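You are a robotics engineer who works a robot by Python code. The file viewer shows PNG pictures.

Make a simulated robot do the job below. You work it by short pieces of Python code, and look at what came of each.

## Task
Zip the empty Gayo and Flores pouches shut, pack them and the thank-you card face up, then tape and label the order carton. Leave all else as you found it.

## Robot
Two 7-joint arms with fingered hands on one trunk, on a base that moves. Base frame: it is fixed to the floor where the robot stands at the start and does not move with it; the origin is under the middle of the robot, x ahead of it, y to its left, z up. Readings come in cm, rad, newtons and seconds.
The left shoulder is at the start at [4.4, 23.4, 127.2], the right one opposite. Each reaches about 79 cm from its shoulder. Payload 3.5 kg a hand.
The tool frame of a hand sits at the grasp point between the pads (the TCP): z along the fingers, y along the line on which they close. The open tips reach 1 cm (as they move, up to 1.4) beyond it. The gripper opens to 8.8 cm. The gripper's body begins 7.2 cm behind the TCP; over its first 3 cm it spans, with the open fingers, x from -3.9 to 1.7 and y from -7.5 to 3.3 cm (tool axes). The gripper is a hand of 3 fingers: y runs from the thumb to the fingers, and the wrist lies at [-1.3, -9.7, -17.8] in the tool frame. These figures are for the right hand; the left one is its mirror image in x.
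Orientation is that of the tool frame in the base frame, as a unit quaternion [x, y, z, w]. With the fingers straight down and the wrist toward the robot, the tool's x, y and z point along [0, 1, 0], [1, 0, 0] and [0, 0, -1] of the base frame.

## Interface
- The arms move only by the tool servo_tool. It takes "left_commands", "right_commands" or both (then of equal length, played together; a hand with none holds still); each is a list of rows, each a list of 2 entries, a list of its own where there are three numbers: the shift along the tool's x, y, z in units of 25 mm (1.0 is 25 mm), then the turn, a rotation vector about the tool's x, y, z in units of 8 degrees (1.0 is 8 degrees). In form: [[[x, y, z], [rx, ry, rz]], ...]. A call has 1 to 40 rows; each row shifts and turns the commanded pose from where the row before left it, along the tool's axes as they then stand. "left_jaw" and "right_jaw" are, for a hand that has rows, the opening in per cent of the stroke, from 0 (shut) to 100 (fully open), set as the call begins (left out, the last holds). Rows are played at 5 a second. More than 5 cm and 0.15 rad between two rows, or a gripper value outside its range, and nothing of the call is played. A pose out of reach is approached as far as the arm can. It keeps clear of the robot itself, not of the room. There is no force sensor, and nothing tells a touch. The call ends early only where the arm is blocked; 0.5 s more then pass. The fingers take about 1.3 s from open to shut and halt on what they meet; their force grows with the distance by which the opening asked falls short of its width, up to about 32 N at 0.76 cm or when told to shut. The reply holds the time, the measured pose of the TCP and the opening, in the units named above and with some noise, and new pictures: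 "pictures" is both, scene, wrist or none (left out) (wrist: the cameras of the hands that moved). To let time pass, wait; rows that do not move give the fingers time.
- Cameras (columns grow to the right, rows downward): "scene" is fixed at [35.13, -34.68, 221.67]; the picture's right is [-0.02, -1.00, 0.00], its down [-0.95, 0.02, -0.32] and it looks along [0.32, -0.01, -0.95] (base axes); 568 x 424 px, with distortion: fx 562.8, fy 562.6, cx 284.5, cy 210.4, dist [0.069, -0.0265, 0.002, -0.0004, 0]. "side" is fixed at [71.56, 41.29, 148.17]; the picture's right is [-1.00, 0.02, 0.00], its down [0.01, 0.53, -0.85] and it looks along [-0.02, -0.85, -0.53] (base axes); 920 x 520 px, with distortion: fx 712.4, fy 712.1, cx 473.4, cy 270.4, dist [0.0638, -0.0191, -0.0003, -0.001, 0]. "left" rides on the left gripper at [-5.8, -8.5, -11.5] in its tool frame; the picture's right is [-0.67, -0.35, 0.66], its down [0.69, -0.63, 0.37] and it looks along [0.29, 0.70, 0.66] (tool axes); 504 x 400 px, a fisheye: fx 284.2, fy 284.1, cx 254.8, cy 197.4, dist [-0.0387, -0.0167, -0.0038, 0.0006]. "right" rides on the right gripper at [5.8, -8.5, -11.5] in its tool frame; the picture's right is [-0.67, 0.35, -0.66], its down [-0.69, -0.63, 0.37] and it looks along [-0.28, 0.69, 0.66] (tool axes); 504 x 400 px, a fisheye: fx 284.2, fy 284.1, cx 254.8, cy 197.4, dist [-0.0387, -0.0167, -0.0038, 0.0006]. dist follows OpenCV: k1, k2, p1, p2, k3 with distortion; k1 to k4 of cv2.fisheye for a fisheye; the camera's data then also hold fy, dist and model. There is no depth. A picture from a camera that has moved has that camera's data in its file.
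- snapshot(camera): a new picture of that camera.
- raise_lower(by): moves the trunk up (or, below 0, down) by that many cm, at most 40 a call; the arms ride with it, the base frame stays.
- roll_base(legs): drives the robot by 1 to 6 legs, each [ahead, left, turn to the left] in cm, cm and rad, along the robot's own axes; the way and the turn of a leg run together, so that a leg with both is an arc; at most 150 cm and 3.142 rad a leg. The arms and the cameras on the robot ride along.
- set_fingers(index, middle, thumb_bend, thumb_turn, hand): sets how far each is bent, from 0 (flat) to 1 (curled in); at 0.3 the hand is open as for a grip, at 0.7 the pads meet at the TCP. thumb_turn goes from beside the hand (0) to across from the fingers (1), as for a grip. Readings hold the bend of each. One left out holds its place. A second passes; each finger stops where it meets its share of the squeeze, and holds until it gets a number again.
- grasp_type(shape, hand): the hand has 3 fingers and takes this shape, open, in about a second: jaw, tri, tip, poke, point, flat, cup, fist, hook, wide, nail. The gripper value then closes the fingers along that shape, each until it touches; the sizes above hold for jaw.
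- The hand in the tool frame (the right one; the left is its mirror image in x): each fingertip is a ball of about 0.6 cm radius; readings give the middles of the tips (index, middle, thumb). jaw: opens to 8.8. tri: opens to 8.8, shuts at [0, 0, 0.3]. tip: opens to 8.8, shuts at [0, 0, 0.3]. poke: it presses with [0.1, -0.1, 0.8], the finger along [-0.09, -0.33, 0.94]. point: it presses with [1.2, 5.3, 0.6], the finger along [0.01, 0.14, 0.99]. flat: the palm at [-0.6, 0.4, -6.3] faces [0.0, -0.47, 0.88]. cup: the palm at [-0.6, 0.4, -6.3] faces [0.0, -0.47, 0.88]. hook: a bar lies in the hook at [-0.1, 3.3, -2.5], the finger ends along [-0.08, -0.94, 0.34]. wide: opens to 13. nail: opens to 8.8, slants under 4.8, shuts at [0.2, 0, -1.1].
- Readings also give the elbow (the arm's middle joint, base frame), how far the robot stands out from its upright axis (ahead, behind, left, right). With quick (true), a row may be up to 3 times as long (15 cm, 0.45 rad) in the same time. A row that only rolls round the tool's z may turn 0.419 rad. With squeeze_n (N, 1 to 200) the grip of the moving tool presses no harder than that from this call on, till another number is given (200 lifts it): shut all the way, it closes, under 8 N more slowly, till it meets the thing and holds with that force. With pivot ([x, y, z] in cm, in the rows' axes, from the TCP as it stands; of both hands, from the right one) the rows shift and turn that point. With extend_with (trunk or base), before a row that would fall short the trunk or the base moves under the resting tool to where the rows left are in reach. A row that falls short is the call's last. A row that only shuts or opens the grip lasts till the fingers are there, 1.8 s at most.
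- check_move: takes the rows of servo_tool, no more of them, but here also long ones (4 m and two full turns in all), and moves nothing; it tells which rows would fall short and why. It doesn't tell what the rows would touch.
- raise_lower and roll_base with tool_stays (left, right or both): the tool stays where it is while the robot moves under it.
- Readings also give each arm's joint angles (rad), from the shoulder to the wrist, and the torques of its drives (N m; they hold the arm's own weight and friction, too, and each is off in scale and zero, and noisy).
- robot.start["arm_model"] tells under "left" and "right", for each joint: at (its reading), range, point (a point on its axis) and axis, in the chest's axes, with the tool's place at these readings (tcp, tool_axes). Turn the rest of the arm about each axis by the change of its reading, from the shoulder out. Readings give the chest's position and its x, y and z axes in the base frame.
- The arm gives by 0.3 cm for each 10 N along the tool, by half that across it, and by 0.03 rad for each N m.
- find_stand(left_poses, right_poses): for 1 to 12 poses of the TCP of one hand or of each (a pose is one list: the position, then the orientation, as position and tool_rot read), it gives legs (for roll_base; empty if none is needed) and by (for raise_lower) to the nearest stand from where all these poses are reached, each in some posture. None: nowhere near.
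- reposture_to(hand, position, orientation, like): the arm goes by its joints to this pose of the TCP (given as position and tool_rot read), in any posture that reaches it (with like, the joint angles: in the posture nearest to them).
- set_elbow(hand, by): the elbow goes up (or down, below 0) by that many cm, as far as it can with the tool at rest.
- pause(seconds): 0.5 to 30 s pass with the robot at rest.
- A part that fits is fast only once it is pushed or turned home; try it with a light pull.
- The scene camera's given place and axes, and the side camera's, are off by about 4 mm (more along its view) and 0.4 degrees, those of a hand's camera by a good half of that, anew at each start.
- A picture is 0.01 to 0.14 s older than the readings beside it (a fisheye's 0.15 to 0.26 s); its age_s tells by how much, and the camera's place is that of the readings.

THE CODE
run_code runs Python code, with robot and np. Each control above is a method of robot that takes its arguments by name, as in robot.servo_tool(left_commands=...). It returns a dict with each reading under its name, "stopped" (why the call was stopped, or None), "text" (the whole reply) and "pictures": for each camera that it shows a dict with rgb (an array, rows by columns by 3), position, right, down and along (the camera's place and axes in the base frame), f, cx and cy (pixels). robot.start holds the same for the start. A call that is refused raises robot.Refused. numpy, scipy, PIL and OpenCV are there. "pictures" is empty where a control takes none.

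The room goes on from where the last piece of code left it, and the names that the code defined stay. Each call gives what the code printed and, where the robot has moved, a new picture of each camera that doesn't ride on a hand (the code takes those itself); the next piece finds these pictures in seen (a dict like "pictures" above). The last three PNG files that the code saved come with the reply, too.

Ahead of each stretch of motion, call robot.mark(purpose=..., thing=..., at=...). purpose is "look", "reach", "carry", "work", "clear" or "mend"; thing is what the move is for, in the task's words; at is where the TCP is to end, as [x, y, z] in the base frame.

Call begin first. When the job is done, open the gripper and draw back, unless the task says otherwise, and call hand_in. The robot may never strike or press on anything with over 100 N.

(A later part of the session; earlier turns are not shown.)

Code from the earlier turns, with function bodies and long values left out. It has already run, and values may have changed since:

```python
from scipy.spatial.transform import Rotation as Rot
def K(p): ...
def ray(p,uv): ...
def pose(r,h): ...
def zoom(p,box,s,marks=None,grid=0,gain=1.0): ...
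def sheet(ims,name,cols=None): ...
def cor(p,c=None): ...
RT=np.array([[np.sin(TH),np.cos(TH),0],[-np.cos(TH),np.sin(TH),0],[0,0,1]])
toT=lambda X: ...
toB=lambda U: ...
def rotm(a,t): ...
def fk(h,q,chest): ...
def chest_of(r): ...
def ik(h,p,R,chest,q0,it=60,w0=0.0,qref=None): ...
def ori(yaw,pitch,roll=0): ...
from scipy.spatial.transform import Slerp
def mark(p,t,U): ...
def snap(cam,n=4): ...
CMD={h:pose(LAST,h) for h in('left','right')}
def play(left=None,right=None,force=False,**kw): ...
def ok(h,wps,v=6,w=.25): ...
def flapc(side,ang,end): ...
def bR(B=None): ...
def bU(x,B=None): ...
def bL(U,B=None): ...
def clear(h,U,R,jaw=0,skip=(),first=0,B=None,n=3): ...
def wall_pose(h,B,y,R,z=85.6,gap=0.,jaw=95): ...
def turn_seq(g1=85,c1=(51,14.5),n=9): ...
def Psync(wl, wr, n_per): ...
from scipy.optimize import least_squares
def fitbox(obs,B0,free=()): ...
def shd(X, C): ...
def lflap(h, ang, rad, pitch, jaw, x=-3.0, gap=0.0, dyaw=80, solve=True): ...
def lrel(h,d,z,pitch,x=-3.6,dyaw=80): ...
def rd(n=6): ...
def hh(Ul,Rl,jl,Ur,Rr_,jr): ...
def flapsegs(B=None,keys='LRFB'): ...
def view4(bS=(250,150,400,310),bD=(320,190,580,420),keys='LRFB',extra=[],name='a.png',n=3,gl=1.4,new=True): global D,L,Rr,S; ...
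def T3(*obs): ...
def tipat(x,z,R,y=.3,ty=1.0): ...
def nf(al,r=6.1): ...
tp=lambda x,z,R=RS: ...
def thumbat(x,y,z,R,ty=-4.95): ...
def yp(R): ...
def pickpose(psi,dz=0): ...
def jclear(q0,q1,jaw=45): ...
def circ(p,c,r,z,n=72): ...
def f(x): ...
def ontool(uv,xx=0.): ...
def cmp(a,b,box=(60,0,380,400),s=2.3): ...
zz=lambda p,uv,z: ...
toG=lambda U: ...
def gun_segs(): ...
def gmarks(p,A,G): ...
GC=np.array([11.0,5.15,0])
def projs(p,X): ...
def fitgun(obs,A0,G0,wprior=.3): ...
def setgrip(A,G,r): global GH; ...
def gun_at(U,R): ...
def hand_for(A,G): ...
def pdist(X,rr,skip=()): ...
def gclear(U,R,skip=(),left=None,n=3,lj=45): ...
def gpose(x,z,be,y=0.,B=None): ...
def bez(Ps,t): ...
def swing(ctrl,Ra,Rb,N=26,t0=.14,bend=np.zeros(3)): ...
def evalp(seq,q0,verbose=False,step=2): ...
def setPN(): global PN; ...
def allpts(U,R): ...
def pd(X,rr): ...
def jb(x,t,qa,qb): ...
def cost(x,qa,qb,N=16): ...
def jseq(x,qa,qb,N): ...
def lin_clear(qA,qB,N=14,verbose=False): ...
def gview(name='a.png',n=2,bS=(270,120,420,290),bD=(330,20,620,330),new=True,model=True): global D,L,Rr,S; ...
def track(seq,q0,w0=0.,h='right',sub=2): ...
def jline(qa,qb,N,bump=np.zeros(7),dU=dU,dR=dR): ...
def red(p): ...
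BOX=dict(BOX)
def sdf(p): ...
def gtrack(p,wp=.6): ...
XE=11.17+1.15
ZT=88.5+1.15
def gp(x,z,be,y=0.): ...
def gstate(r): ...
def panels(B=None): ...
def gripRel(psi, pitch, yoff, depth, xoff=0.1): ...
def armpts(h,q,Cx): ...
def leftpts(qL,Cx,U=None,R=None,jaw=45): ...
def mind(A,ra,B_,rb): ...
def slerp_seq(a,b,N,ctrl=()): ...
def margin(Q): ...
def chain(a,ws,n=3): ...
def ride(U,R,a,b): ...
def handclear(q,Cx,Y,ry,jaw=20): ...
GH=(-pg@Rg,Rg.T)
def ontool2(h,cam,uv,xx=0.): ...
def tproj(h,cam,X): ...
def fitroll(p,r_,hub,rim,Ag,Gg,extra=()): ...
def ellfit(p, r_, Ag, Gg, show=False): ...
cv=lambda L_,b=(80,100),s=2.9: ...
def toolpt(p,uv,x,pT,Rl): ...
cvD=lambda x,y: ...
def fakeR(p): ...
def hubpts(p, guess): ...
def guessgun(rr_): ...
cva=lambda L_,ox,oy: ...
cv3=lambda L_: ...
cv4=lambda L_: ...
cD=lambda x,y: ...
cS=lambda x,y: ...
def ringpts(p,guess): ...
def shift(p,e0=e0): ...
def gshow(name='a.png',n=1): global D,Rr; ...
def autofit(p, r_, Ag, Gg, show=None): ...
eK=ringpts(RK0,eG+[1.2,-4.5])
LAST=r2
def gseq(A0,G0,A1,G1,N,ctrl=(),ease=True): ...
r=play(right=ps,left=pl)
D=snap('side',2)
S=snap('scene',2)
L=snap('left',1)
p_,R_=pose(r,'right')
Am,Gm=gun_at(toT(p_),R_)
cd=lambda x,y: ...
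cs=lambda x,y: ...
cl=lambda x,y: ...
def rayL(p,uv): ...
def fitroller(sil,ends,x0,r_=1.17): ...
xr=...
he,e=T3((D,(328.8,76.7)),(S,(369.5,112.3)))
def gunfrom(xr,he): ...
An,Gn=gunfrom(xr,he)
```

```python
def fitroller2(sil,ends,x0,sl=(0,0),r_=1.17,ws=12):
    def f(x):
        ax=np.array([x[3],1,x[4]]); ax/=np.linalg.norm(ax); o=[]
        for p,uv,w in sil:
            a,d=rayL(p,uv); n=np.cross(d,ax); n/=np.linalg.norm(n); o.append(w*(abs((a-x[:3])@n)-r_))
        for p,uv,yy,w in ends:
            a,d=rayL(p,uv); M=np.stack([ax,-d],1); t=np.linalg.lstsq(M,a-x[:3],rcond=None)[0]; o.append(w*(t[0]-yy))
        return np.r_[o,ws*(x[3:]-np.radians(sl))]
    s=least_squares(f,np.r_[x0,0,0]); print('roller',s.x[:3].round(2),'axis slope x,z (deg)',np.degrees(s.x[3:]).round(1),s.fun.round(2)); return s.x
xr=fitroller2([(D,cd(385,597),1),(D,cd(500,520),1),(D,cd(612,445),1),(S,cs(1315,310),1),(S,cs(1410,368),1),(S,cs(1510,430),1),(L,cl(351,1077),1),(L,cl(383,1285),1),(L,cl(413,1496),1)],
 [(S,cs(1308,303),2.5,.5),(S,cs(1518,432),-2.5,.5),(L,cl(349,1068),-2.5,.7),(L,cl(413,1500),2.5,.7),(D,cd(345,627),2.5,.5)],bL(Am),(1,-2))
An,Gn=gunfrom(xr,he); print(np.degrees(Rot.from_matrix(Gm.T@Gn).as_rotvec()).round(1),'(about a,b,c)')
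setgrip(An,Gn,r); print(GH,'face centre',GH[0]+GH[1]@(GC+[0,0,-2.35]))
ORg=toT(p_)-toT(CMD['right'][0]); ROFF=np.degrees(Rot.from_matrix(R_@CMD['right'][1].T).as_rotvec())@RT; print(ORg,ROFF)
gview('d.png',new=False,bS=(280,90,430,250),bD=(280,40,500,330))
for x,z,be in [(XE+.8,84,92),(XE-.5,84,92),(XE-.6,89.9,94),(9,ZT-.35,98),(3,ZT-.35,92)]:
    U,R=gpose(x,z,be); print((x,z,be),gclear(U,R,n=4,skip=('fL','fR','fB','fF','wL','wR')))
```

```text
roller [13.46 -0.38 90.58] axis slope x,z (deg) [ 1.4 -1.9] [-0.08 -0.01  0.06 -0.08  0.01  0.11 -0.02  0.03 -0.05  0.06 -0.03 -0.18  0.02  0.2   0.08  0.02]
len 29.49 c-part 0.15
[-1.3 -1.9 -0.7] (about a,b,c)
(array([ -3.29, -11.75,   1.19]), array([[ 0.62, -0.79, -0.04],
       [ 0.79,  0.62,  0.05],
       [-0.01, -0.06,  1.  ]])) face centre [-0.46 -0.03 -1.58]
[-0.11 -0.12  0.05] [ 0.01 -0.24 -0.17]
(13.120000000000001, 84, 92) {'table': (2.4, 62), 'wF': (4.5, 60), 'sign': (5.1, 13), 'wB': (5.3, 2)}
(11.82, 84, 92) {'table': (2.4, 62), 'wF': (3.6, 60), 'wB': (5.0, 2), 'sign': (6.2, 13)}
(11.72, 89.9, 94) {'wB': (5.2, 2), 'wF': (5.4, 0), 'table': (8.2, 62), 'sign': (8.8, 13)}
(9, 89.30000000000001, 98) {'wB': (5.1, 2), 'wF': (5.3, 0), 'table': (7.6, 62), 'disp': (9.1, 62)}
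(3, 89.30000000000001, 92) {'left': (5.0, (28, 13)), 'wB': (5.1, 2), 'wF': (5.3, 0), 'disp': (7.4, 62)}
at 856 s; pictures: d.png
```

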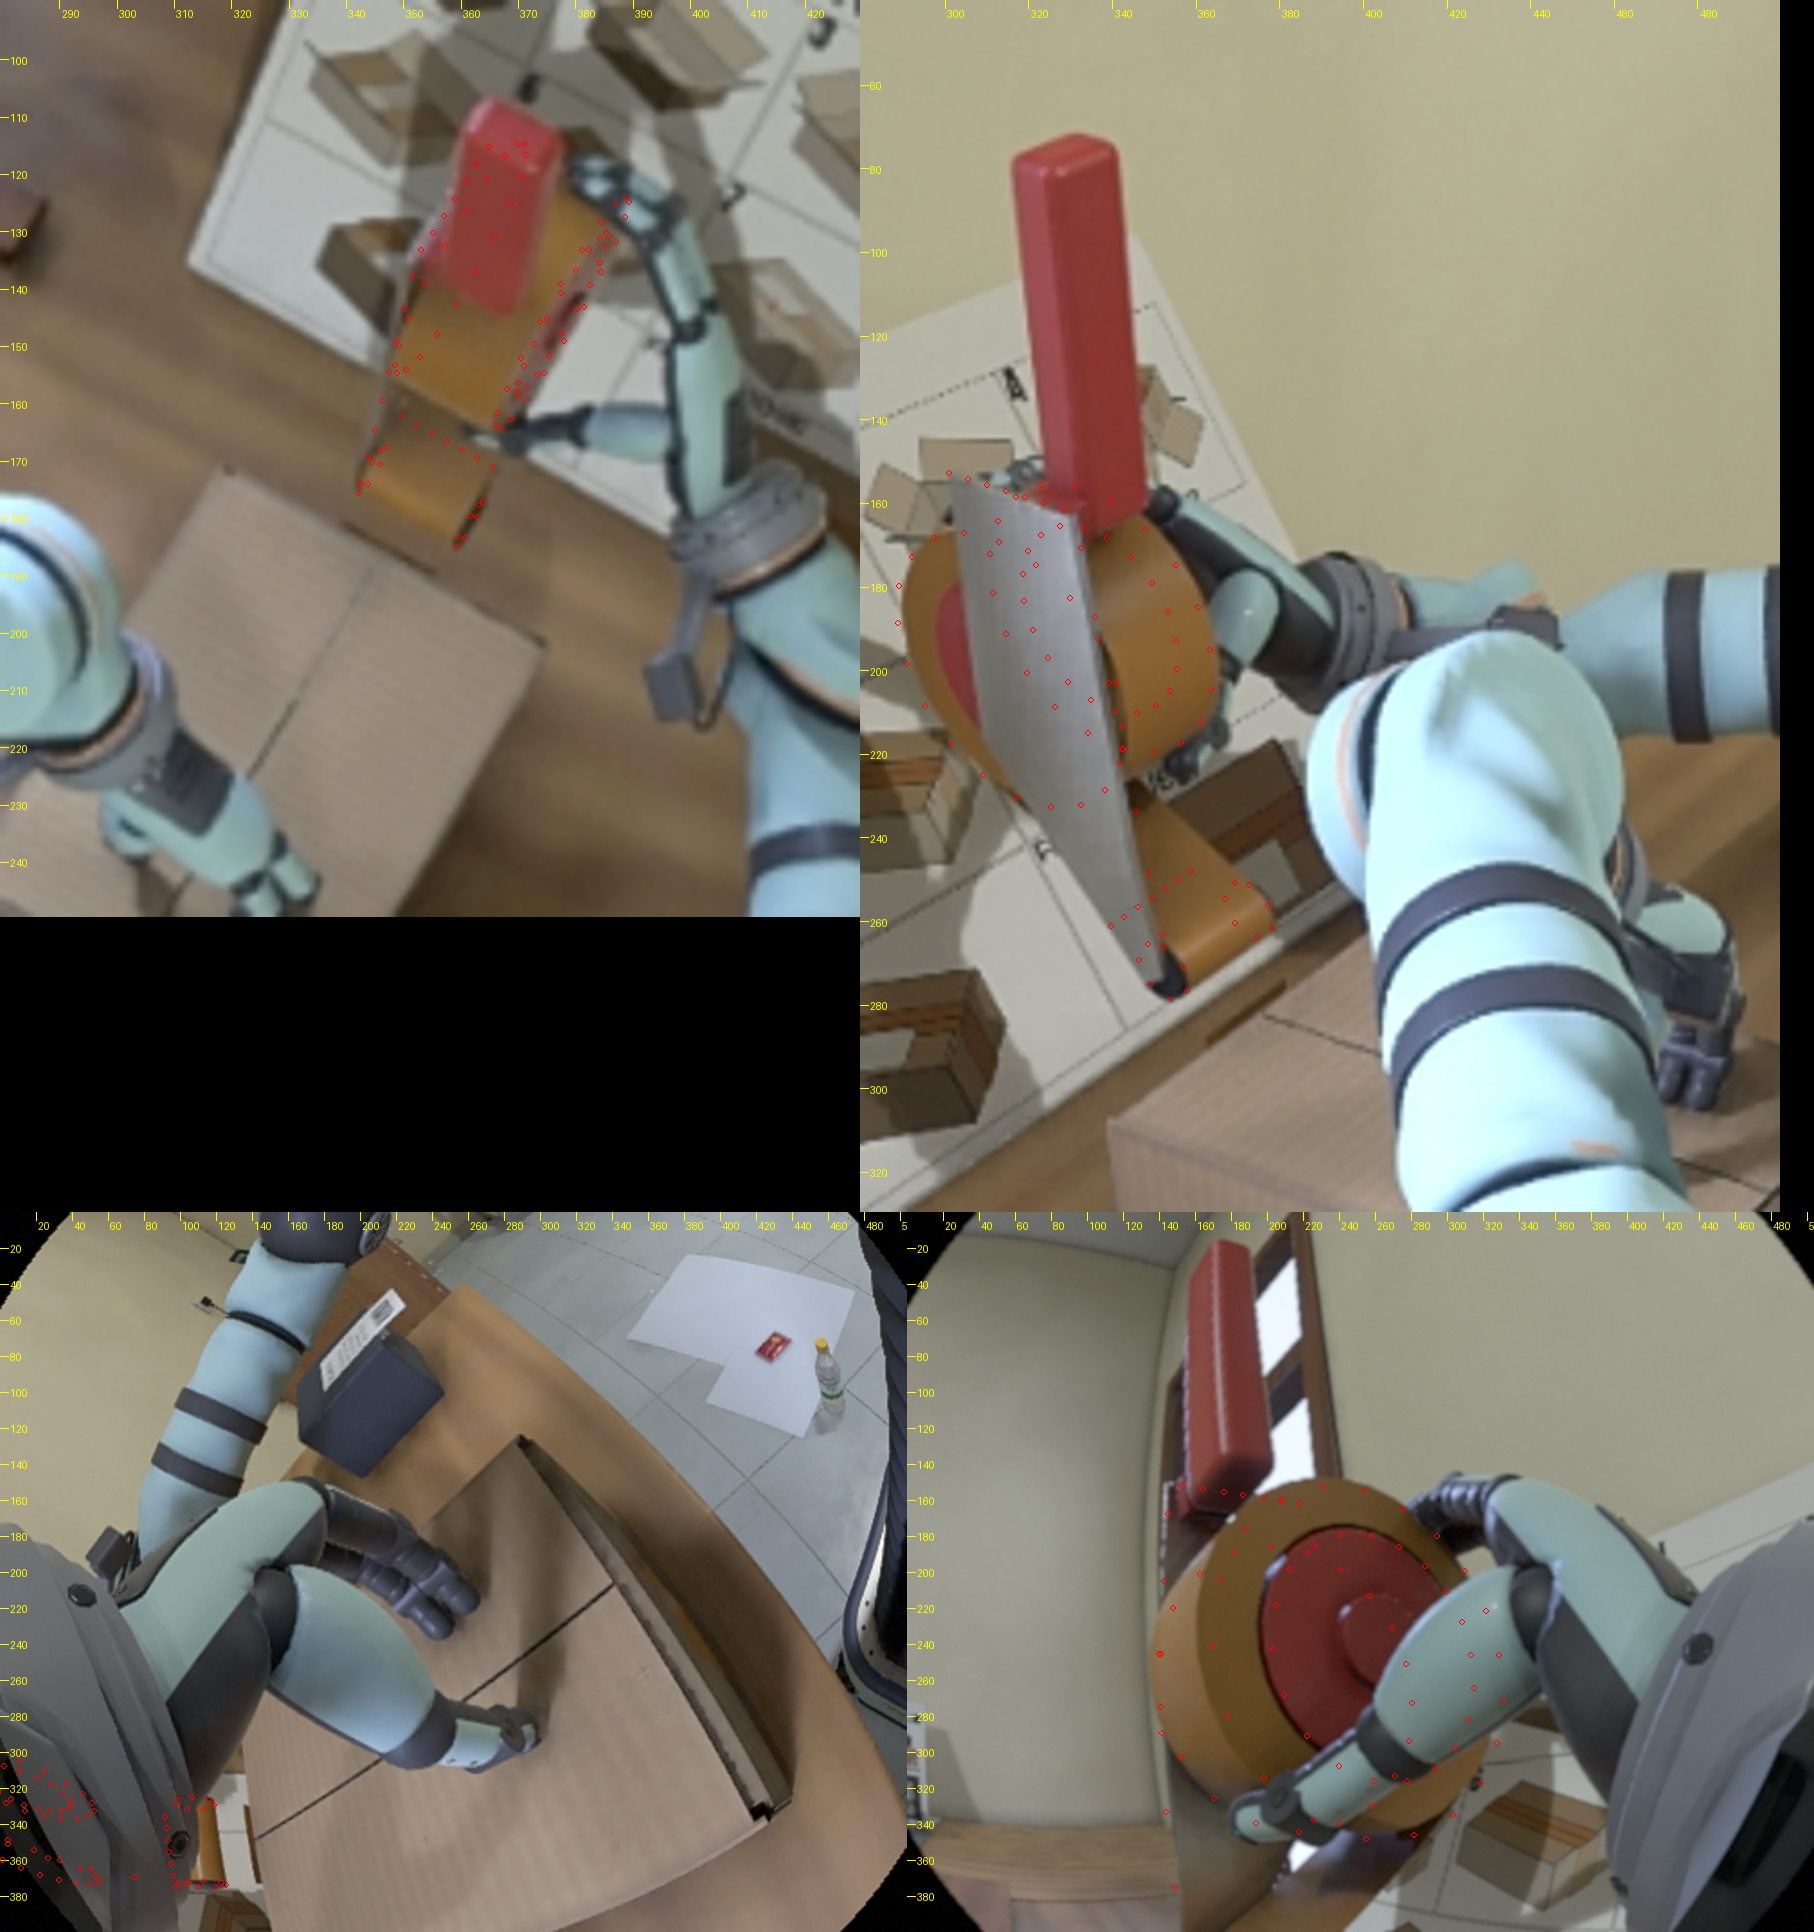

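```python
def gline(pts):
    # pts: (x,z,beta,n rows)
    o=[]; a=np.array(pts[0][:3],float)
    for p in pts[1:]:
        b=np.array(p[:3],float)
        for k in range(1,p[3]+1): o.append(tuple(a+(b-a)*k/p[3]))
        a=b
    return o
C=chest_of(LAST); q0=np.array(LAST['right_joint angles']); qL=np.array(LAST['left_joint angles'])
run=gline([(13.5,90.6,93,0),(13.2,84,92,4),(11.85,84,92,1),(11.8,89.9,94,3),(9,89.3,98,2),(3,89.3,92,2),(-10.5,89.4,45,8),(-12.3,89.5,42,1),(-12,84,42,3),(-13,83.5,70,4)])
sq=[gpose(*x) for x in run]; wst,Q=track(sq,q0); print(wst,margin(Q))
pn=panels(); print(pn.keys())
for x,(U,R),q in zip(run,sq,Q[1:]):
    X,rr=armpts('right',q,C); o=pdist(X,rr); p,Rq_,Pj,_=fk('right',q,C)
    print(np.round(x,1),'elb',toT(Pj[3]).round(0),'wr',toT(Pj[5]).round(0),{k:o[k] for k in o if k.startswith('disp') or k in('table','label')},gclear(U,R,n=3,skip=('fL','fR','fB','fF','wL','wR','wB','wF')),q.round(2))
```

```text
7.721640333308607e-06 [0.85 1.06 2.21 0.3  2.18 1.52 1.41]
dict_keys(['wL', 'wR', 'wF', 'wB', 'fL', 'fR', 'fF', 'fB', 'sign', 'table', 'disp', 'dispL', 'shelf'])
[13.4 88.9 92.8] elb [77.  4. 98.] wr [67. 30. 92.] {'table': (7.6, 13), 'disp': (4.8, 5), 'dispL': (5.3, 8)} {'sign': (7.1, 13), 'table': (7.3, 62), 'disp': (11.5, 62)} [ 0.6   0.84 -0.32  1.04 -0.23  1.11  1.51]
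[13.4 87.3 92.5] elb [76.  4. 97.] wr [67. 30. 90.] {'table': (5.9, 13), 'disp': (4.5, 5), 'dispL': (4.8, 9)} {'table': (5.7, 62), 'sign': (6.4, 13), 'disp': (11.0, 62)} [ 0.6   0.82 -0.33  0.99 -0.25  1.17  1.47]
[13.3 85.6 92.2] elb [75.  4. 97.] wr [67. 30. 89.] {'table': (4.3, 13), 'disp': (4.3, 5), 'dispL': (4.4, 9)} {'table': (4.0, 62), 'sign': (5.7, 13), 'disp': (10.7, 62)} [ 0.61  0.79 -0.34  0.92 -0.28  1.23  1.42]
[13.2 84.  92. ] elb [74.  4. 96.] wr [67. 30. 87.] {'table': (2.6, 13), 'disp': (4.1, 9), 'dispL': (4.2, 9)} {'table': (2.4, 62), 'sign': (5.0, 13), 'disp': (10.6, 62)} [ 0.62  0.76 -0.35  0.85 -0.3   1.29  1.38]
[11.8 84.  92. ] elb [76.  2. 96.] wr [67. 28. 87.] {'table': (2.6, 13), 'disp': (3.2, 8), 'dispL': (3.3, 8)} {'table': (2.4, 62), 'sign': (6.2, 13), 'disp': (9.7, 62)} [ 0.56  0.78 -0.33  0.96 -0.28  1.23  1.39]
[11.8 86.  92.7] elb [77.  2. 96.] wr [67. 28. 89.] {'table': (4.6, 13), 'disp': (3.6, 8), 'dispL': (3.6, 8)} {'table': (4.3, 62), 'sign': (7.0, 13), 'disp': (9.8, 62)} [ 0.55  0.81 -0.31  1.04 -0.24  1.15  1.44]
[11.8 87.9 93.3] elb [78.  2. 97.] wr [67. 28. 91.] {'table': (6.5, 13), 'disp': (4.1, 5), 'dispL': (4.2, 8)} {'table': (6.3, 62), 'sign': (7.9, 13), 'disp': (10.2, 62)} [ 0.54  0.84 -0.3   1.11 -0.21  1.08  1.5 ]
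[11.8 89.9 94. ] elb [78.  2. 97.] wr [67. 29. 93.] {'table': (8.5, 13), 'disp': (4.7, 5), 'dispL': (4.9, 8)} {'table': (8.2, 62), 'sign': (8.8, 13), 'disp': (10.8, 62)} [ 0.53  0.87 -0.29  1.17 -0.18  1.01  1.55]
[10.4 89.6 96. ] elb [79.  2. 97.] wr [67. 27. 93.] {'table': (8.1, 13), 'disp': (4.2, 8), 'dispL': (4.3, 8)} {'table': (7.9, 62), 'sign': (9.4, 13), 'disp': (9.9, 62)} [ 0.48  0.88 -0.28  1.24 -0.16  0.96  1.57]
[ 9.  89.3 98. ] elb [80.  1. 97.] wr [67. 26. 92.] {'table': (7.8, 13), 'disp': (3.7, 8), 'dispL': (3.8, 8)} {'table': (7.6, 62), 'disp': (9.1, 62), 'dispL': (9.2, 62)} [ 0.44  0.88 -0.27  1.31 -0.13  0.91  1.59]
[ 6.  89.3 95. ] elb [82. -2. 96.] wr [67. 23. 92.] {'table': (7.9, 13), 'disp': (2.9, 8), 'dispL': (3.0, 9)} {'table': (7.6, 62), 'disp': (7.9, 62), 'dispL': (7.9, 62)} [ 0.32  0.88 -0.21  1.47 -0.12  0.86  1.53]
[ 3.  89.3 92. ] elb [83. -4. 95.] wr [67. 20. 92.] {'table': (7.9, 13), 'disp': (2.2, 9), 'dispL': (2.6, 9)} {'left': (5.0, (28, 13)), 'disp': (7.4, 62), 'dispL': (7.4, 62)} [ 0.22  0.87 -0.16  1.61 -0.11  0.82  1.48]
[ 1.3 89.3 86.1] elb [84. -6. 94.] wr [67. 18. 92.] {'table': (8.0, 13), 'disp': (1.9, 9), 'dispL': (2.7, 10)} {'left': (2.3, (28, 13)), 'disp': (7.4, 62), 'dispL': (7.4, 62)} [ 0.15  0.85 -0.12  1.7  -0.15  0.85  1.39]
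[-0.4 89.3 80.2] elb [84. -8. 94.] wr [67. 16. 93.] {'table': (8.1, 13), 'disp': (2.0, 9), 'dispL': (2.7, 10)} {'left': (-0.3, (28, 13)), 'disp': (7.4, 62), 'dispL': (7.4, 62)} [ 0.09  0.82 -0.09  1.78 -0.19  0.88  1.3 ]
[-2.1 89.3 74.4] elb [85. -9. 93.] wr [67. 14. 93.] {'table': (8.1, 13), 'disp': (2.1, 10), 'dispL': (3.3, 10)} {'left': (-2.3, (28, 13)), 'disp': (7.4, 62), 'dispL': (7.4, 62)} [ 0.03  0.8  -0.07  1.86 -0.24  0.92  1.21]
[-3.8 89.4 68.5] elb [ 85. -11.  93.] wr [67. 12. 93.] {'table': (8.1, 13), 'disp': (2.4, 10), 'dispL': (3.9, 11)} {'left': (-2.4, (23, 12)), 'disp': (7.4, 62), 'dispL': (7.4, 62)} [-0.03  0.78 -0.05  1.93 -0.29  0.96  1.12]
[-5.4 89.4 62.6] elb [ 86. -13.  93.] wr [67. 10. 92.] {'table': (8.0, 13), 'disp': (3.2, 10), 'dispL': (4.6, 11)} {'left': (-2.6, (21, 12)), 'disp': (7.3, 62), 'dispL': (7.4, 62)} [-0.08  0.77 -0.05  1.99 -0.35  1.01  1.03]
[-7.1 89.4 56.8] elb [ 86. -14.  93.] wr [67.  8. 92.] {'table': (7.9, 13), 'disp': (3.9, 11), 'dispL': (5.6, 11)} {'left': (-2.4, (16, 13)), 'disp': (7.3, 62), 'dispL': (7.3, 62)} [-0.14  0.75 -0.04  2.05 -0.41  1.06  0.94]
[-8.8 89.4 50.9] elb [ 87. -16.  93.] wr [67.  6. 92.] {'table': (7.8, 13), 'disp': (4.7, 11), 'dispL': (6.6, 12)} {'left': (-1.6, (16, 13)), 'disp': (7.2, 62), 'dispL': (7.5, 62)} [-0.19  0.73 -0.04  2.11 -0.48  1.11  0.84]
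[-10.5  89.4  45. ] elb [ 87. -18.  93.] wr [67.  4. 92.] {'table': (7.7, 13), 'disp': (5.8, 11), 'dispL': (7.5, 12)} {'left': (0.7, (16, 13)), 'chest': (np.float64(6.2), 41), 'disp': (7.2, 62)} [-0.25  0.72 -0.05  2.16 -0.55  1.16  0.74]
[-12.3  89.5  42. ] elb [ 87. -19.  93.] wr [67.  2. 92.] {'table': (7.7, 13), 'disp': (6.8, 12), 'dispL': (8.8, 12)} {'left': (2.9, (16, 13)), 'chest': (np.float64(3.8), 41), 'table': (7.5, 62)} [-0.3   0.71 -0.06  2.22 -0.59  1.18  0.68]
[-12.2  87.7  42. ] elb [ 87. -19.  93.] wr [67.  2. 90.] {'table': (5.9, 13), 'disp': (6.1, 12), 'dispL': (8.2, 12)} {'left': (2.9, (16, 13)), 'chest': (np.float64(4.1), 41), 'table': (5.7, 62)} [-0.3   0.69 -0.09  2.16 -0.62  1.24  0.63]
[-12.1  85.8  42. ] elb [ 87. -19.  92.] wr [67.  2. 88.] {'table': (4.0, 13), 'disp': (5.8, 12), 'dispL': (7.8, 12)} {'left': (3.0, (16, 11)), 'table': (3.8, 62), 'chest': (np.float64(4.5), 41)} [-0.29  0.68 -0.12  2.1  -0.65  1.29  0.58]
[-12.  84.  42.] elb [ 86. -19.  92.] wr [67.  2. 87.] {'table': (2.2, 13), 'disp': (5.6, 12), 'dispL': (7.7, 12)} {'table': (2.0, 62), 'left': (2.9, (16, 11)), 'chest': (np.float64(4.8), 41)} [-0.28  0.66 -0.14  2.04 -0.68  1.34  0.53]
[-12.2  83.9  49. ] elb [ 86. -19.  92.] wr [67.  2. 87.] {'table': (2.3, 13), 'disp': (5.6, 12), 'dispL': (7.6, 12)} {'left': (1.9, (16, 11)), 'table': (2.1, 62), 'disp': (6.5, 62)} [-0.27  0.66 -0.14  2.04 -0.61  1.28  0.64]
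[-12.5  83.8  56. ] elb [ 86. -19.  92.] wr [67.  2. 87.] {'table': (2.3, 13), 'disp': (5.5, 12), 'dispL': (7.6, 12)} {'left': (0.6, (14, 11)), 'table': (2.1, 62), 'disp': (6.4, 62)} [-0.27  0.66 -0.14  2.04 -0.54  1.21  0.75]
[-12.8  83.6  63. ] elb [ 86. -19.  92.] wr [67.  2. 87.] {'table': (2.3, 13), 'disp': (5.4, 12), 'dispL': (7.5, 12)} {'left': (-0.7, (14, 11)), 'table': (2.1, 62), 'disp': (6.4, 62)} [-0.27  0.67 -0.14  2.03 -0.47  1.13  0.85]
[-13.   83.5  70. ] elb [ 86. -19.  92.] wr [67.  2. 87.] {'table': (2.2, 13), 'disp': (5.4, 12), 'dispL': (7.4, 12)} {'left': (-1.6, (12, 11)), 'table': (2.0, 62), 'disp': (6.4, 62)} [-0.26  0.67 -0.14  2.03 -0.4   1.06  0.94]
at 856 s; pictures: none, as the robot has not moved
```

```python
for x,z,be in [(11.6,90,80),(11.6,90,70),(11,90,60),(10,89.4,60),(10,89.4,55),(9,89.4,60),(8,89.4,62),(7,89.4,65),(7,89.4,60),(6,89.4,65)]:
    U,R=gpose(x,z,be); print((x,z,be),gclear(U,R,n=2,skip=('fL','fR','fB','fF','wL','wR','wB','wF')))
def lpose(x,y,pitch,yaw=-85,jaw=8,press=0.):
    R=ori(yaw,pitch); Rt=RT.T@R; o=.6+.0435*jaw; th=Rt@np.array([0,-o,.3]); U=bU([x,y,88.5+.6-press],BOX)-th; return U,R
print(bL(toT(CMD['left'][0])),yp(CMD['left'][1]))
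for pitch in (55,62):
    UL2,RL2=lpose(-6,6.5,pitch); print(pitch,bL(UL2).round(2),ok('left',[(toT(CMD['left'][0])+[-1,0,1.5],CMD['left'][1]),(UL2+[0,0,1],RL2),(UL2,RL2)]))
    print([gclear(*gpose(x,z,be),n=20,left=(UL2,RL2),lj=8)['left'][0] for x,z,be in [(7,89.4,62),(4,89.4,52),(0,89.4,48),(-4,89.4,46),(-8,89.4,45),(-12,89.4,42),(-12,84,42),(-13,83.5,70)]])
    q,e,Pj=ik('left',toB(UL2),RL2,C,qL); print(q.round(2),round(e,2),toT(Pj[3]).round(0),toT(Pj[5]).round(0),pdist(*leftpts(q,C,UL2,RL2,8),skip=('fL','wL')))
```

```text
(11.6, 90, 80) {'table': (8.5, 62), 'disp': (10.3, 62)}
(11.6, 90, 70) {'left': (8.2, (43, 14)), 'table': (8.5, 62)}
(11, 90, 60) {'left': (4.8, (43, 14)), 'table': (8.4, 62)}
(10, 89.4, 60) {'left': (3.8, (43, 14)), 'table': (7.8, 62)}
(10, 89.4, 55) {'left': (2.6, (43, 14)), 'table': (7.7, 62)}
(9, 89.4, 60) {'left': (3.0, (43, 14)), 'table': (7.8, 62)}
(8, 89.4, 62) {'left': (2.8, (43, 14)), 'table': (7.8, 62)}
(7, 89.4, 65) {'left': (2.8, (43, 14)), 'disp': (7.8, 62)}
(7, 89.4, 60) {'left': (1.6, (43, 14)), 'disp': (7.7, 62)}
(6, 89.4, 65) {'left': (2.1, (43, 14)), 'disp': (7.6, 62)}
[-6.17 -0.39 89.1 ] (np.float64(-84.6), np.float64(89.0))
55 [-5.95  5.9  89.89] (True, [1, 4, 5], 'every row is in reach')
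[7.3, 3.8, 1.7, 1.5, 1.5, 4.5, 4.8, 1.4]
[ 0.98  0.13 -0.69  1.23  2.16 -1.37 -0.83] 0.0 [ 14. -18.  96.] [24.  9. 99.] {'wR': (15.4, 20), 'wF': (12.3, 14), 'wB': (0.8, 23), 'fR': (7.9, 15), 'fF': (4.7, 14), 'fB': (0.3, 16), 'sign': (28.6, 15), 'table': (8.6, 16), 'disp': (34.3, 17), 'dispL': (34.3, 17), 'shelf': (11.0, 28), 'wall': (43.0, 29)}
62 [-5.95  5.81 89.81] (True, [1, 3, 4], 'every row is in reach')
[6.7, 3.3, 1.1, 1.0, 1.2, 4.4, 4.6, 0.9]
[ 1.04  0.14 -0.74  1.26  2.08 -1.37 -0.72] 0.0 [ 14. -17.  97.] [ 26.   9. 101.] {'wR': (15.3, 20), 'wF': (12.1, 17), 'wB': (1.0, 16), 'fR': (7.8, 15), 'fF': (4.5, 14), 'fB': (0.3, 16), 'sign': (28.5, 15), 'table': (8.6, 16), 'disp': (33.8, 18), 'dispL': (33.8, 18), 'shelf': (12.2, 24), 'wall': (42.9, 29)}
at 858 s; pictures: scene, side
```

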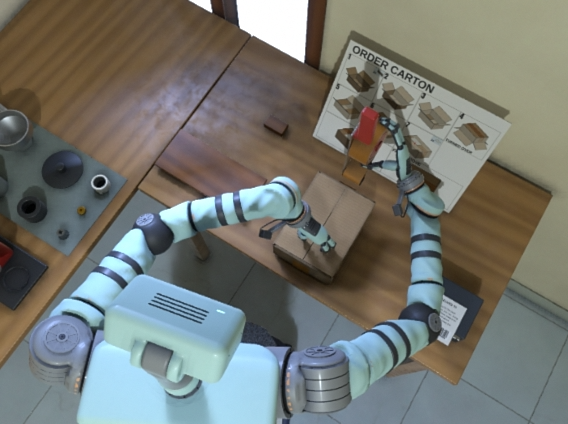

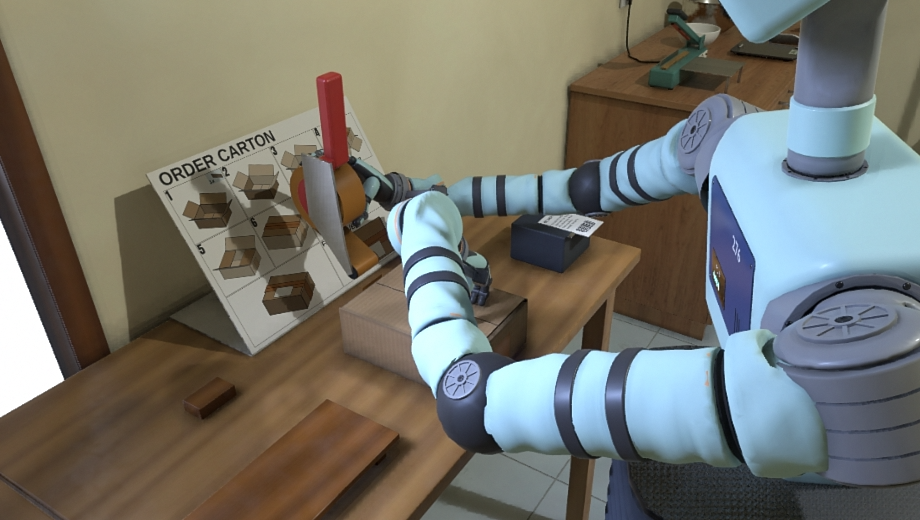

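```python
def GP(pts): return [(toB(U),R) for U,R in (gp(*x) for x in gline(pts))]
def tq(r):
    p,R=pose(r,'right'); return np.radians(np.degrees(Rot.from_matrix(R@CMD['right'][1].T).as_rotvec())@RT-ROFF)/.03
LOG=[]
def shot(tag):
    LOG.append((tag,LAST,snap('right',1),snap('side',1),snap('scene',1),snap('left',1)))
mark('work','tape on the order carton',gp(XE-.7,84.1,92)[0])
r=play(right=GP([(13.5,90.6,93,0),(13.5,89.6,93,1),(13.3,85.2,92,3),(13.0,84.1,92,2)]),quiet=True); gstate(r)
r=play(right=GP([(13.0,84.1,92,0),(XE-.1,84.1,92,2),(XE-.7,84.1,92,3)]),force=True,quiet=True); gstate(r); t1=tq(r)[0]; pen=.7
if t1<.25:
    pen=1.0; r=play(right=GP([(XE-.7,84.1,92,0),(XE-1.0,84.1,92,2)]),force=True,quiet=True); gstate(r)
Ra=snap('right',1); print(r['right_fingertips'],shift(Ra,eK))
mark('work','tape on the order carton',gp(XE-pen+.2,88.7,92)[0])
r=play(right=GP([(XE-pen,84.1,92,0),(XE-pen+.12,84.7,92,1),(XE-pen+.2,88.1,92,4),(XE-pen+.2,88.7,92,1)]),force=True); gstate(r); print(r['right_fingertips'])
shot('edge'); _,_,Rr,D,S,L=LOG[-1]; print(shift(Rr,eK))
sheet([zoom(D,(325,235,415,325),10,grid=5,gain=1.4),zoom(S,(310,150,385,225),12,grid=5,gain=1.3),zoom(L,(80,300,180,400),8.5,grid=5,gain=1.4),zoom(Rr,(100,100,400,400),2.85,grid=20,gain=1.4)],'a.png',2)
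```

```text
roller (rigid grip) local [13.11  0.02 84.01] commanded [13.  -0.  84.1] torque Nm (u,v,z) [0.09 0.25 0.08] tq [12.07, 9.37, 4.69, 4.43, 1.08, 0.89, 0.17]
  roller (rigid grip) local [11.92 -0.11 83.84] commanded [11.62 -0.   84.1 ] torque Nm (u,v,z) [0.52 0.25 0.13] tq [11.63, 8.31, 3.99, 4.51, 0.88, 1.6, 0.52]
[[0.39, 5.94, -0.64], [-1.09, 5.9, -0.09], [-0.36, -5.67, -0.32]] [-5.26  3.44  0.13]
t 863.3 stopped: None
  right tcp [49.12 32.45 99.97] z [-1.   -0.07 -0.01] y [-0.05  0.63  0.77] w 10.91 bend [0.24, 0.24, 0.0, 1.0] 
     q [ 0.53  0.85 -0.29  1.16 -0.2   1.07  1.47] elb [78.  2. 97.]
   off right [-0.01 -0.1   0.2 ] [ 0.69  0.02 -0.  ]
  roller (rigid grip) local [11.97 -0.09 88.79] commanded [11.82 -0.   88.7 ] torque Nm (u,v,z) [0.39 0.15 0.1 ] tq [9.67, 9.23, 3.66, 3.89, 0.46, 0.86, 0.29]
[[0.24, 6.04, -0.58], [-1.17, 5.79, -0.14], [0.55, -5.51, -0.15]]
[-3.14  5.1   0.12]
at 864 s; pictures: scene, side, a.png
```

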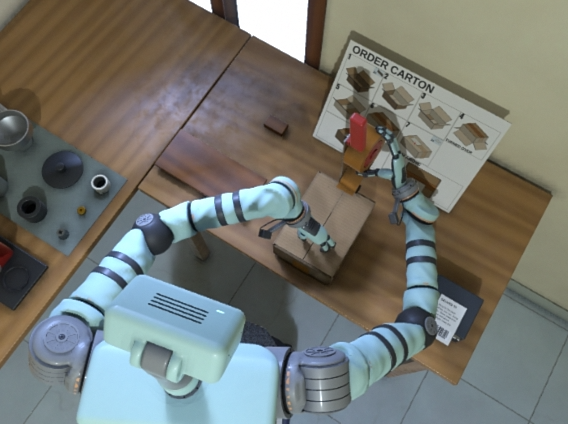

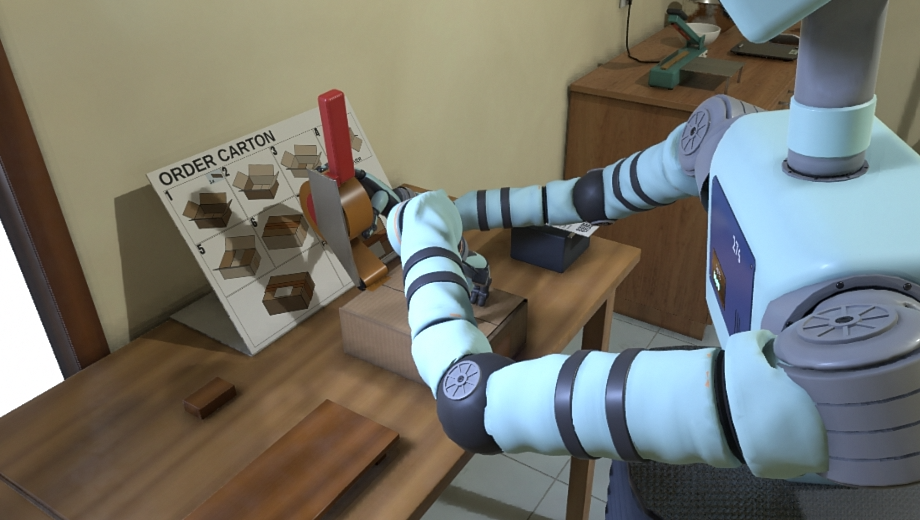

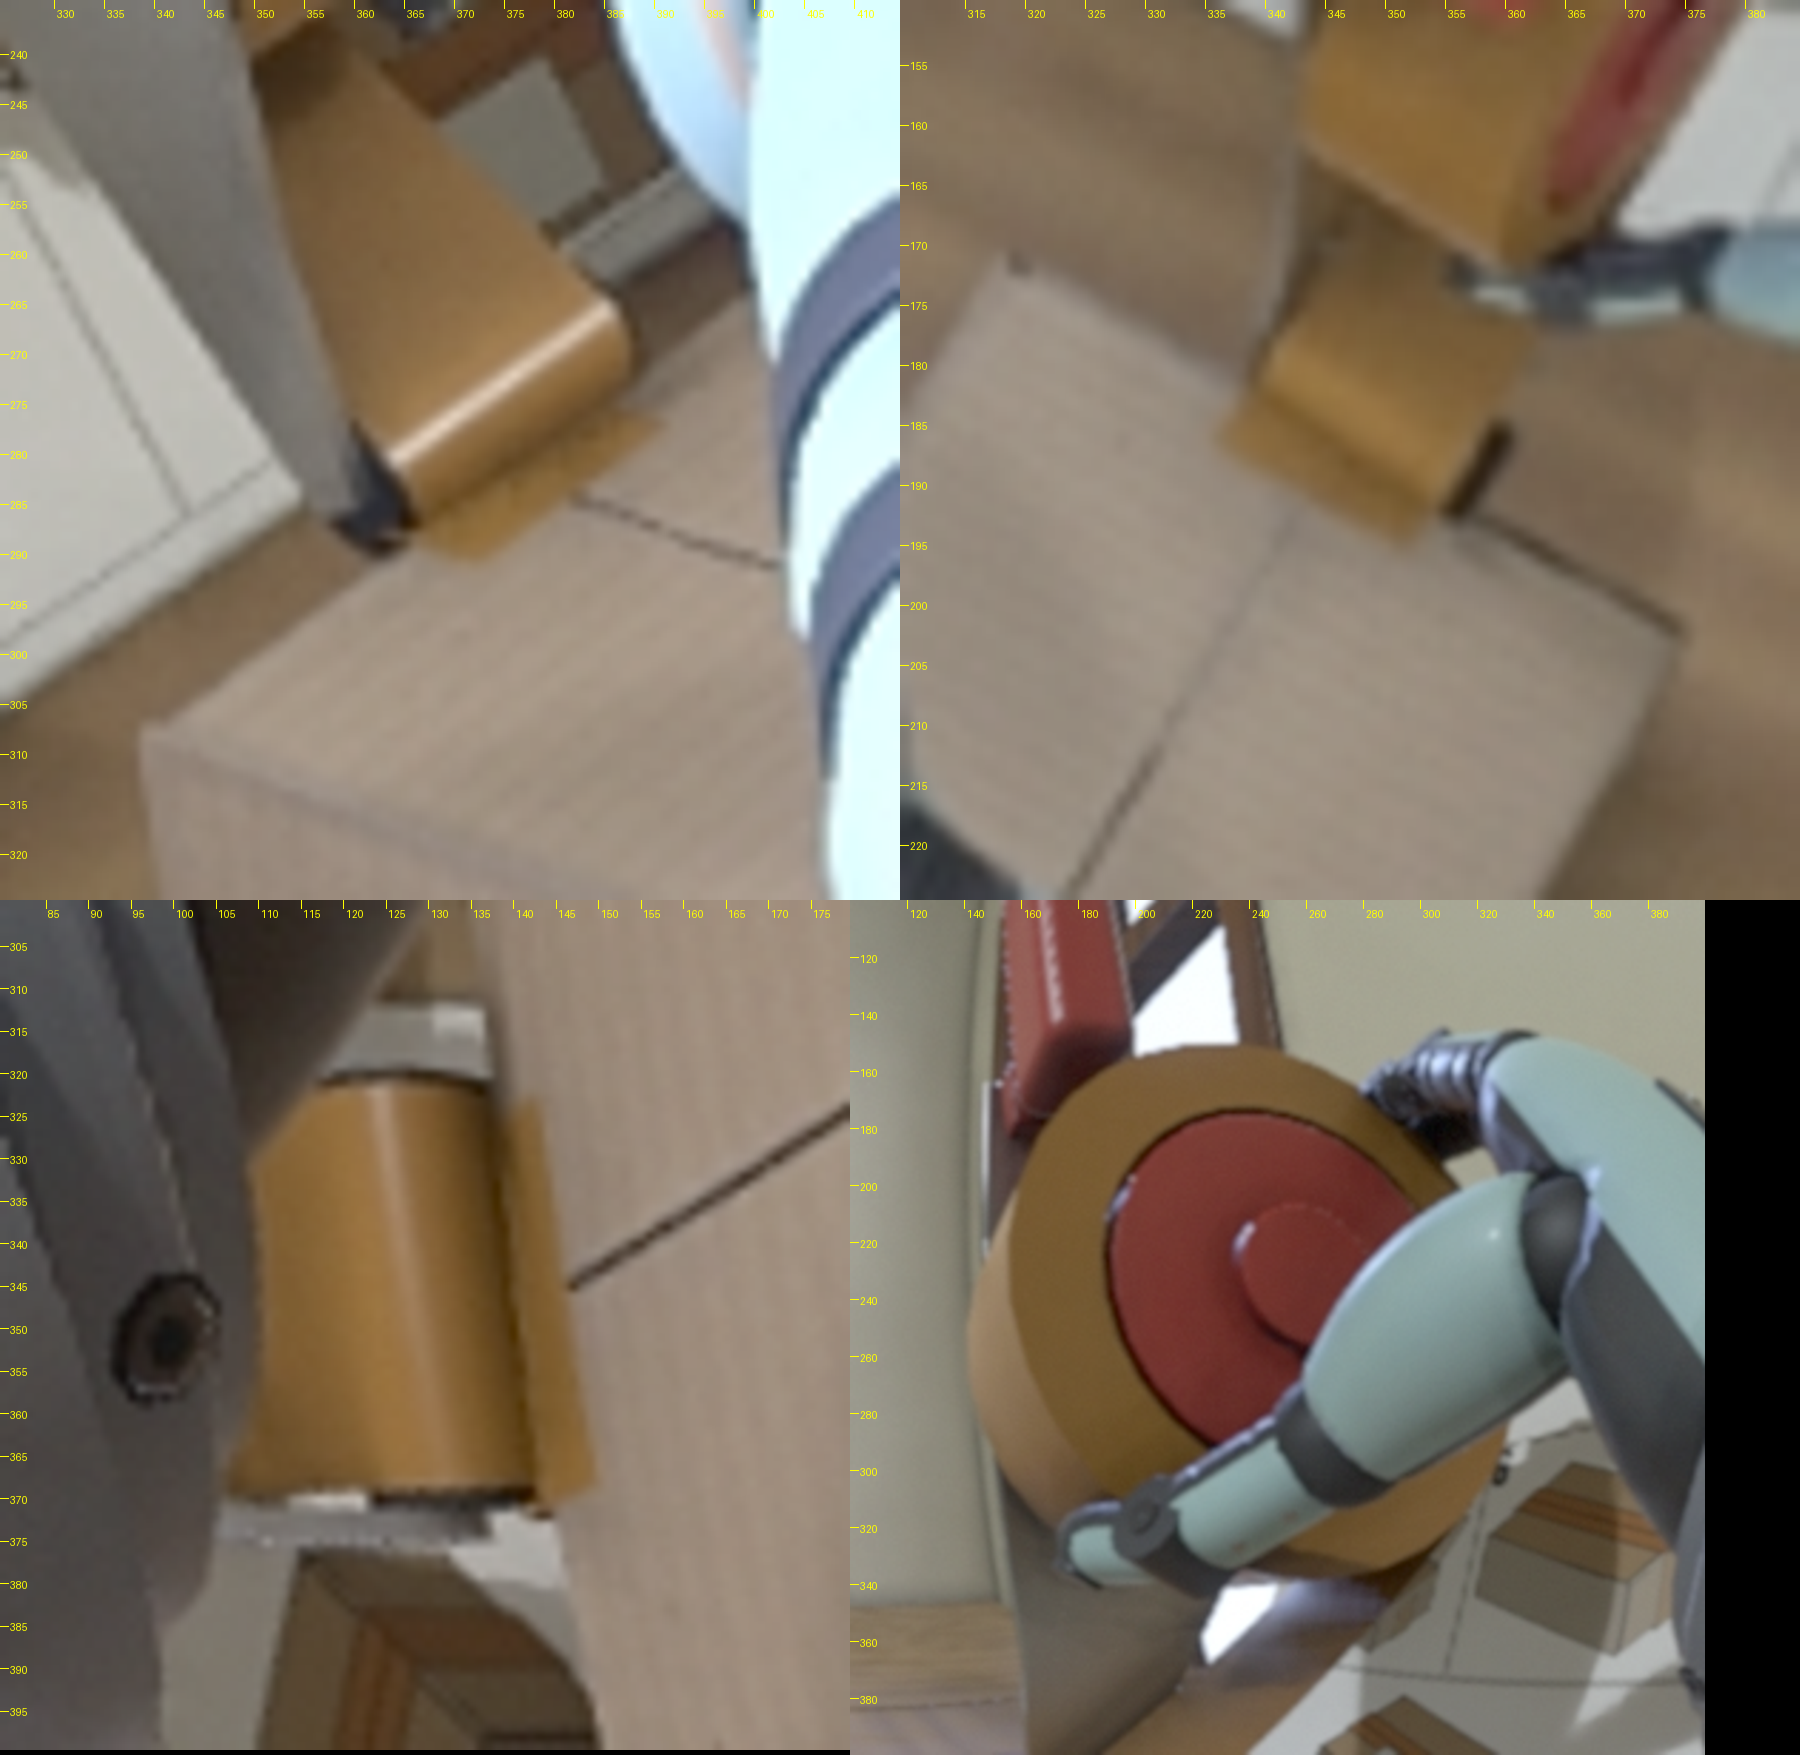

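```python
cd=lambda x,y:(325+(x+.5)/10-.5,235+(y+.5)/10-.5); cs=lambda x,y:(310+(x-900+.5)/12-.5,150+(y+.5)/12-.5); cl=lambda x,y:(80+(x+.5)/8.5-.5,300+(y-900+.5)/8.5-.5)
p_,R_=pose(r,'right'); Am,Gm=gun_at(toT(p_),R_)
xr=fitroller2([(D,cd(420,523),1),(D,cd(520,455),1),(D,cd(625,388),1),(S,cs(1252,398),1),(S,cs(1350,455),1),(S,cs(1448,520),1),(L,cl(494,1085),1),(L,cl(517,1290),1),(L,cl(538,1495),1)],
 [(S,cs(1250,392),2.5,.5),(S,cs(1455,518),-2.5,.5),(L,cl(493,1075),-2.5,.7),(L,cl(538,1505),2.5,.7),(D,cd(385,557),2.5,.5)],bL(Am),(0,0),ws=4)
print('tape front',bL(zz(D,cd(478,566),88.55)),bL(zz(D,cd(668,425),88.55)),bL(zz(S,cs(1215,437),88.55)),bL(zz(S,cs(1405,548),88.55)))
Af,Gf=autofit(Rr,r,Am,Gm,'c.png')
gview('d.png',new=False,bS=(300,90,430,220),bD=(280,70,460,320))
```

```text
roller [11.89 -0.57 89.09] axis slope x,z (deg) [ 2.9 -0.1] [-0.09 -0.1  -0.05  0.05 -0.    0.09  0.07  0.07 -0.04  0.06  0.03 -0.29  0.01  0.3   0.2  -0.  ]
tape front [ 9.5   2.45 88.55] [ 9.46 -2.28 88.55] [ 9.74  2.26 88.55] [ 9.63 -2.38 88.55]
face centre [-0.47 -0.13 -1.61] axis [0.07 0.06 1.  ] rim at thumb [-0.45 -5.43 -1.32] at fingers [-0.49  5.16 -1.91] rms 2.53
at 864 s; pictures: c.png, d.png
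```

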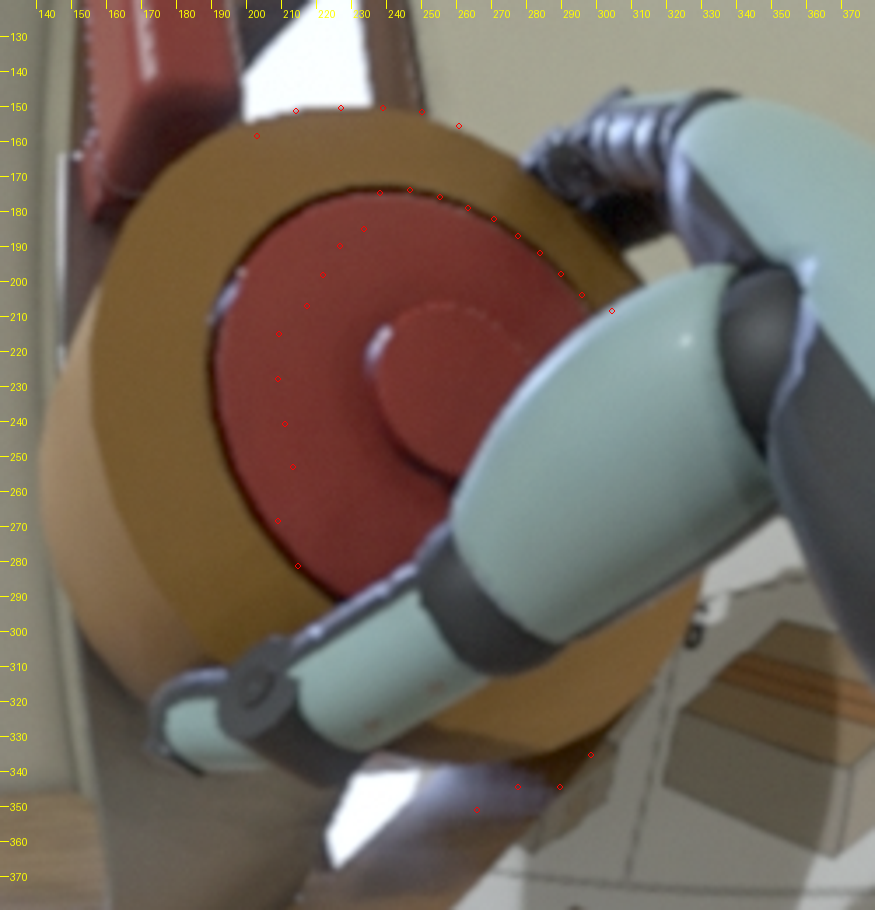

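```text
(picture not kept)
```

```python
hub=hubpts(Rr,cv4([(210,360),(222,300),(262,235),(320,195),(385,185),(450,200),(520,245),(585,303),(225,450),(270,540),(330,598)]))
rim=cv4([(90,350),(105,255),(150,180),(215,130),(290,108),(365,107),(440,120),(520,160),(600,238),(105,480),(150,590),(200,660),(470,765),(560,745),(650,670),(700,580)])
Af,Gf=fitroll(Rr,r,hub,rim,Am,Gm)
he,e=T3((D,(329.3,95)),(S,(358.2,117.7))); print('handle end',he,e)
ex=[(D,(333.8,181.1),'pc1',1.5),(D,(306.8,169.4),'pc2',1.5),(D,(329.3,95),(29.3,.55,0),2),(S,(358.2,117.7),(29.3,.55,0),2)]
ex+=[(c_,projs(c_,bU(xr[:3],BOX)[None])[0],(0,0,0),4) for c_ in (D,S)]
ob=[(Rr,u,'hub',.3) for u in hub]+[(Rr,u,'rim',.3) for u in rim]+ex
A9,G9,res,x=fitgun(ob,Am,Gm,.1); print(bL(A9),res)
Rt=RT.T@R_; print('turn in the hand, tool axes (deg)',np.degrees(Rot.from_matrix(Rt.T@G9@GH[1].T).as_rotvec()).round(1),'by hand cam only',np.degrees(Rot.from_matrix(Rt.T@Gf@GH[1].T).as_rotvec()).round(1))
print('centre in tool: before',(GH[0]+GH[1]@(GC+[0,0,-1.3])).round(2),'now',((A9+G9@(GC+[0,0,-1.3])-toT(p_))@Rt).round(2))
M=np.stack([bU(e_,BOX)-bU([0,0,0],BOX) for e_ in np.eye(3)],1); print('gun axes in carton frame\n',(M.T@G9).round(3))
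```

```text
face centre [ 0.21  0.16 -1.3 ] axis [-0.16  0.04  0.99] rim at thumb [ 0.18 -5.13 -1.07] at fingers [ 0.25  5.46 -1.52] rms 1.64
handle end [ 13.9   2.4 118.2] [0.2, 0.1]
[11.76 -0.47 89.17] [-0.6  0.8 -0.6 -0.6 -0.2 -0.1  0.  -0.  -0.4 -0.2  0.3 -0.9 -1.5 -1.5 -1.3 -0.7 -0.4 -0.6 -0.3  0.6 -0.9 -1.3 -1.5  0.3  0.7  1.5  1.   0.2 -3.1  0.5 -2.7  0.1  0.3 -3.8  0.9  0.9  0.2 -2.2  0.4]
turn in the hand, tool axes (deg) [ 0.7 -9.2  1.3] by hand cam only [-0.1 -7.   2.2]
centre in tool: before [-0.5   0.01 -0.53] now [-0.12  0.24 -0.31]
gun axes in carton frame
 [[ 0.04  0.99  0.12]
 [ 0.11 -0.12  0.99]
 [ 0.99 -0.03 -0.11]]
at 864 s; pictures: none, as the robot has not moved
```

```python
GH2=GH; setgrip(A9,G9,r); GH3_=GH
def blendG(Ga,Gb,s):
    Rr_=Slerp([0,1],Rot.from_matrix([Ga[1],Gb[1]]))(s).as_matrix(); c=Gb[0]+Gb[1]@(GC+[0,0,-1.3]); return c-Rr_@(GC+[0,0,-1.3]),Rr_
GH=blendG(GH2,GH3_,.6)
print(bL(gun_at(toT(p_),R_)[0]))
ORg=np.array([0,-.05,.1])
U_,Rr_=gp(11.65,89.6,86); first=[(CMD['right'][0]+(toB(U_)-CMD['right'][0])*s,Slerp([0,1],Rot.from_matrix([CMD['right'][1],Rr_]))(s).as_matrix()) for s in (.25,.6,1)]
pts=[(11.65,89.6,86,0),(11.5,89.7,68,4),(10.8,89.75,64,1),(10.0,89.5,62,1),(8.2,89.4,62,2),(7.6,89.4,62,1)]
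mark('work','tape on the order carton',gp(7.6,89.4,62)[0])
r=play(right=first+GP(pts),force=True); gstate(r); print(r['right_fingertips'])
shot('top'); _,_,Rr,D,S,L=LOG[-1]
gview('d.png',new=False,bS=(290,110,420,240),bD=(320,70,520,340))
sheet([zoom(D,(345,235,435,325),10,grid=5,gain=1.4),zoom(S,(305,155,380,230),12,grid=5,gain=1.3),zoom(L,(80,280,200,400),7.2,grid=5,gain=1.4),zoom(Rr,(130,120,380,380),3.5,grid=20,gain=1.4)],'a.png',2)
```

```text
[11.79 -0.23 89.18]
t 866.7 stopped: None
  right tcp [ 49.23  22.23 101.37] z [-0.99 -0.14 -0.02] y [-0.04  0.16  0.99] w 10.87 bend [0.25, 0.24, 0.0, 1.0] 
     q [ 0.37  0.83 -0.19  1.39 -0.41  1.38  1.01] elb [80. -1. 95.]
   off right [-0.13 -0.12  0.17] [ 0.22 -0.07 -0.38]
  roller (rigid grip) local [ 7.59  0.11 89.47] commanded [ 7.6 -0.  89.4] torque Nm (u,v,z) [ 0.12  0.1  -0.12] tq [6.89, 8.36, 3.59, 2.93, 0.2, 0.29, 0.19]
[[0.54, 5.92, -0.71], [-0.95, 5.87, -0.04], [-0.13, -5.6, -0.24]]
at 867 s; pictures: scene, side, d.png, a.png
```

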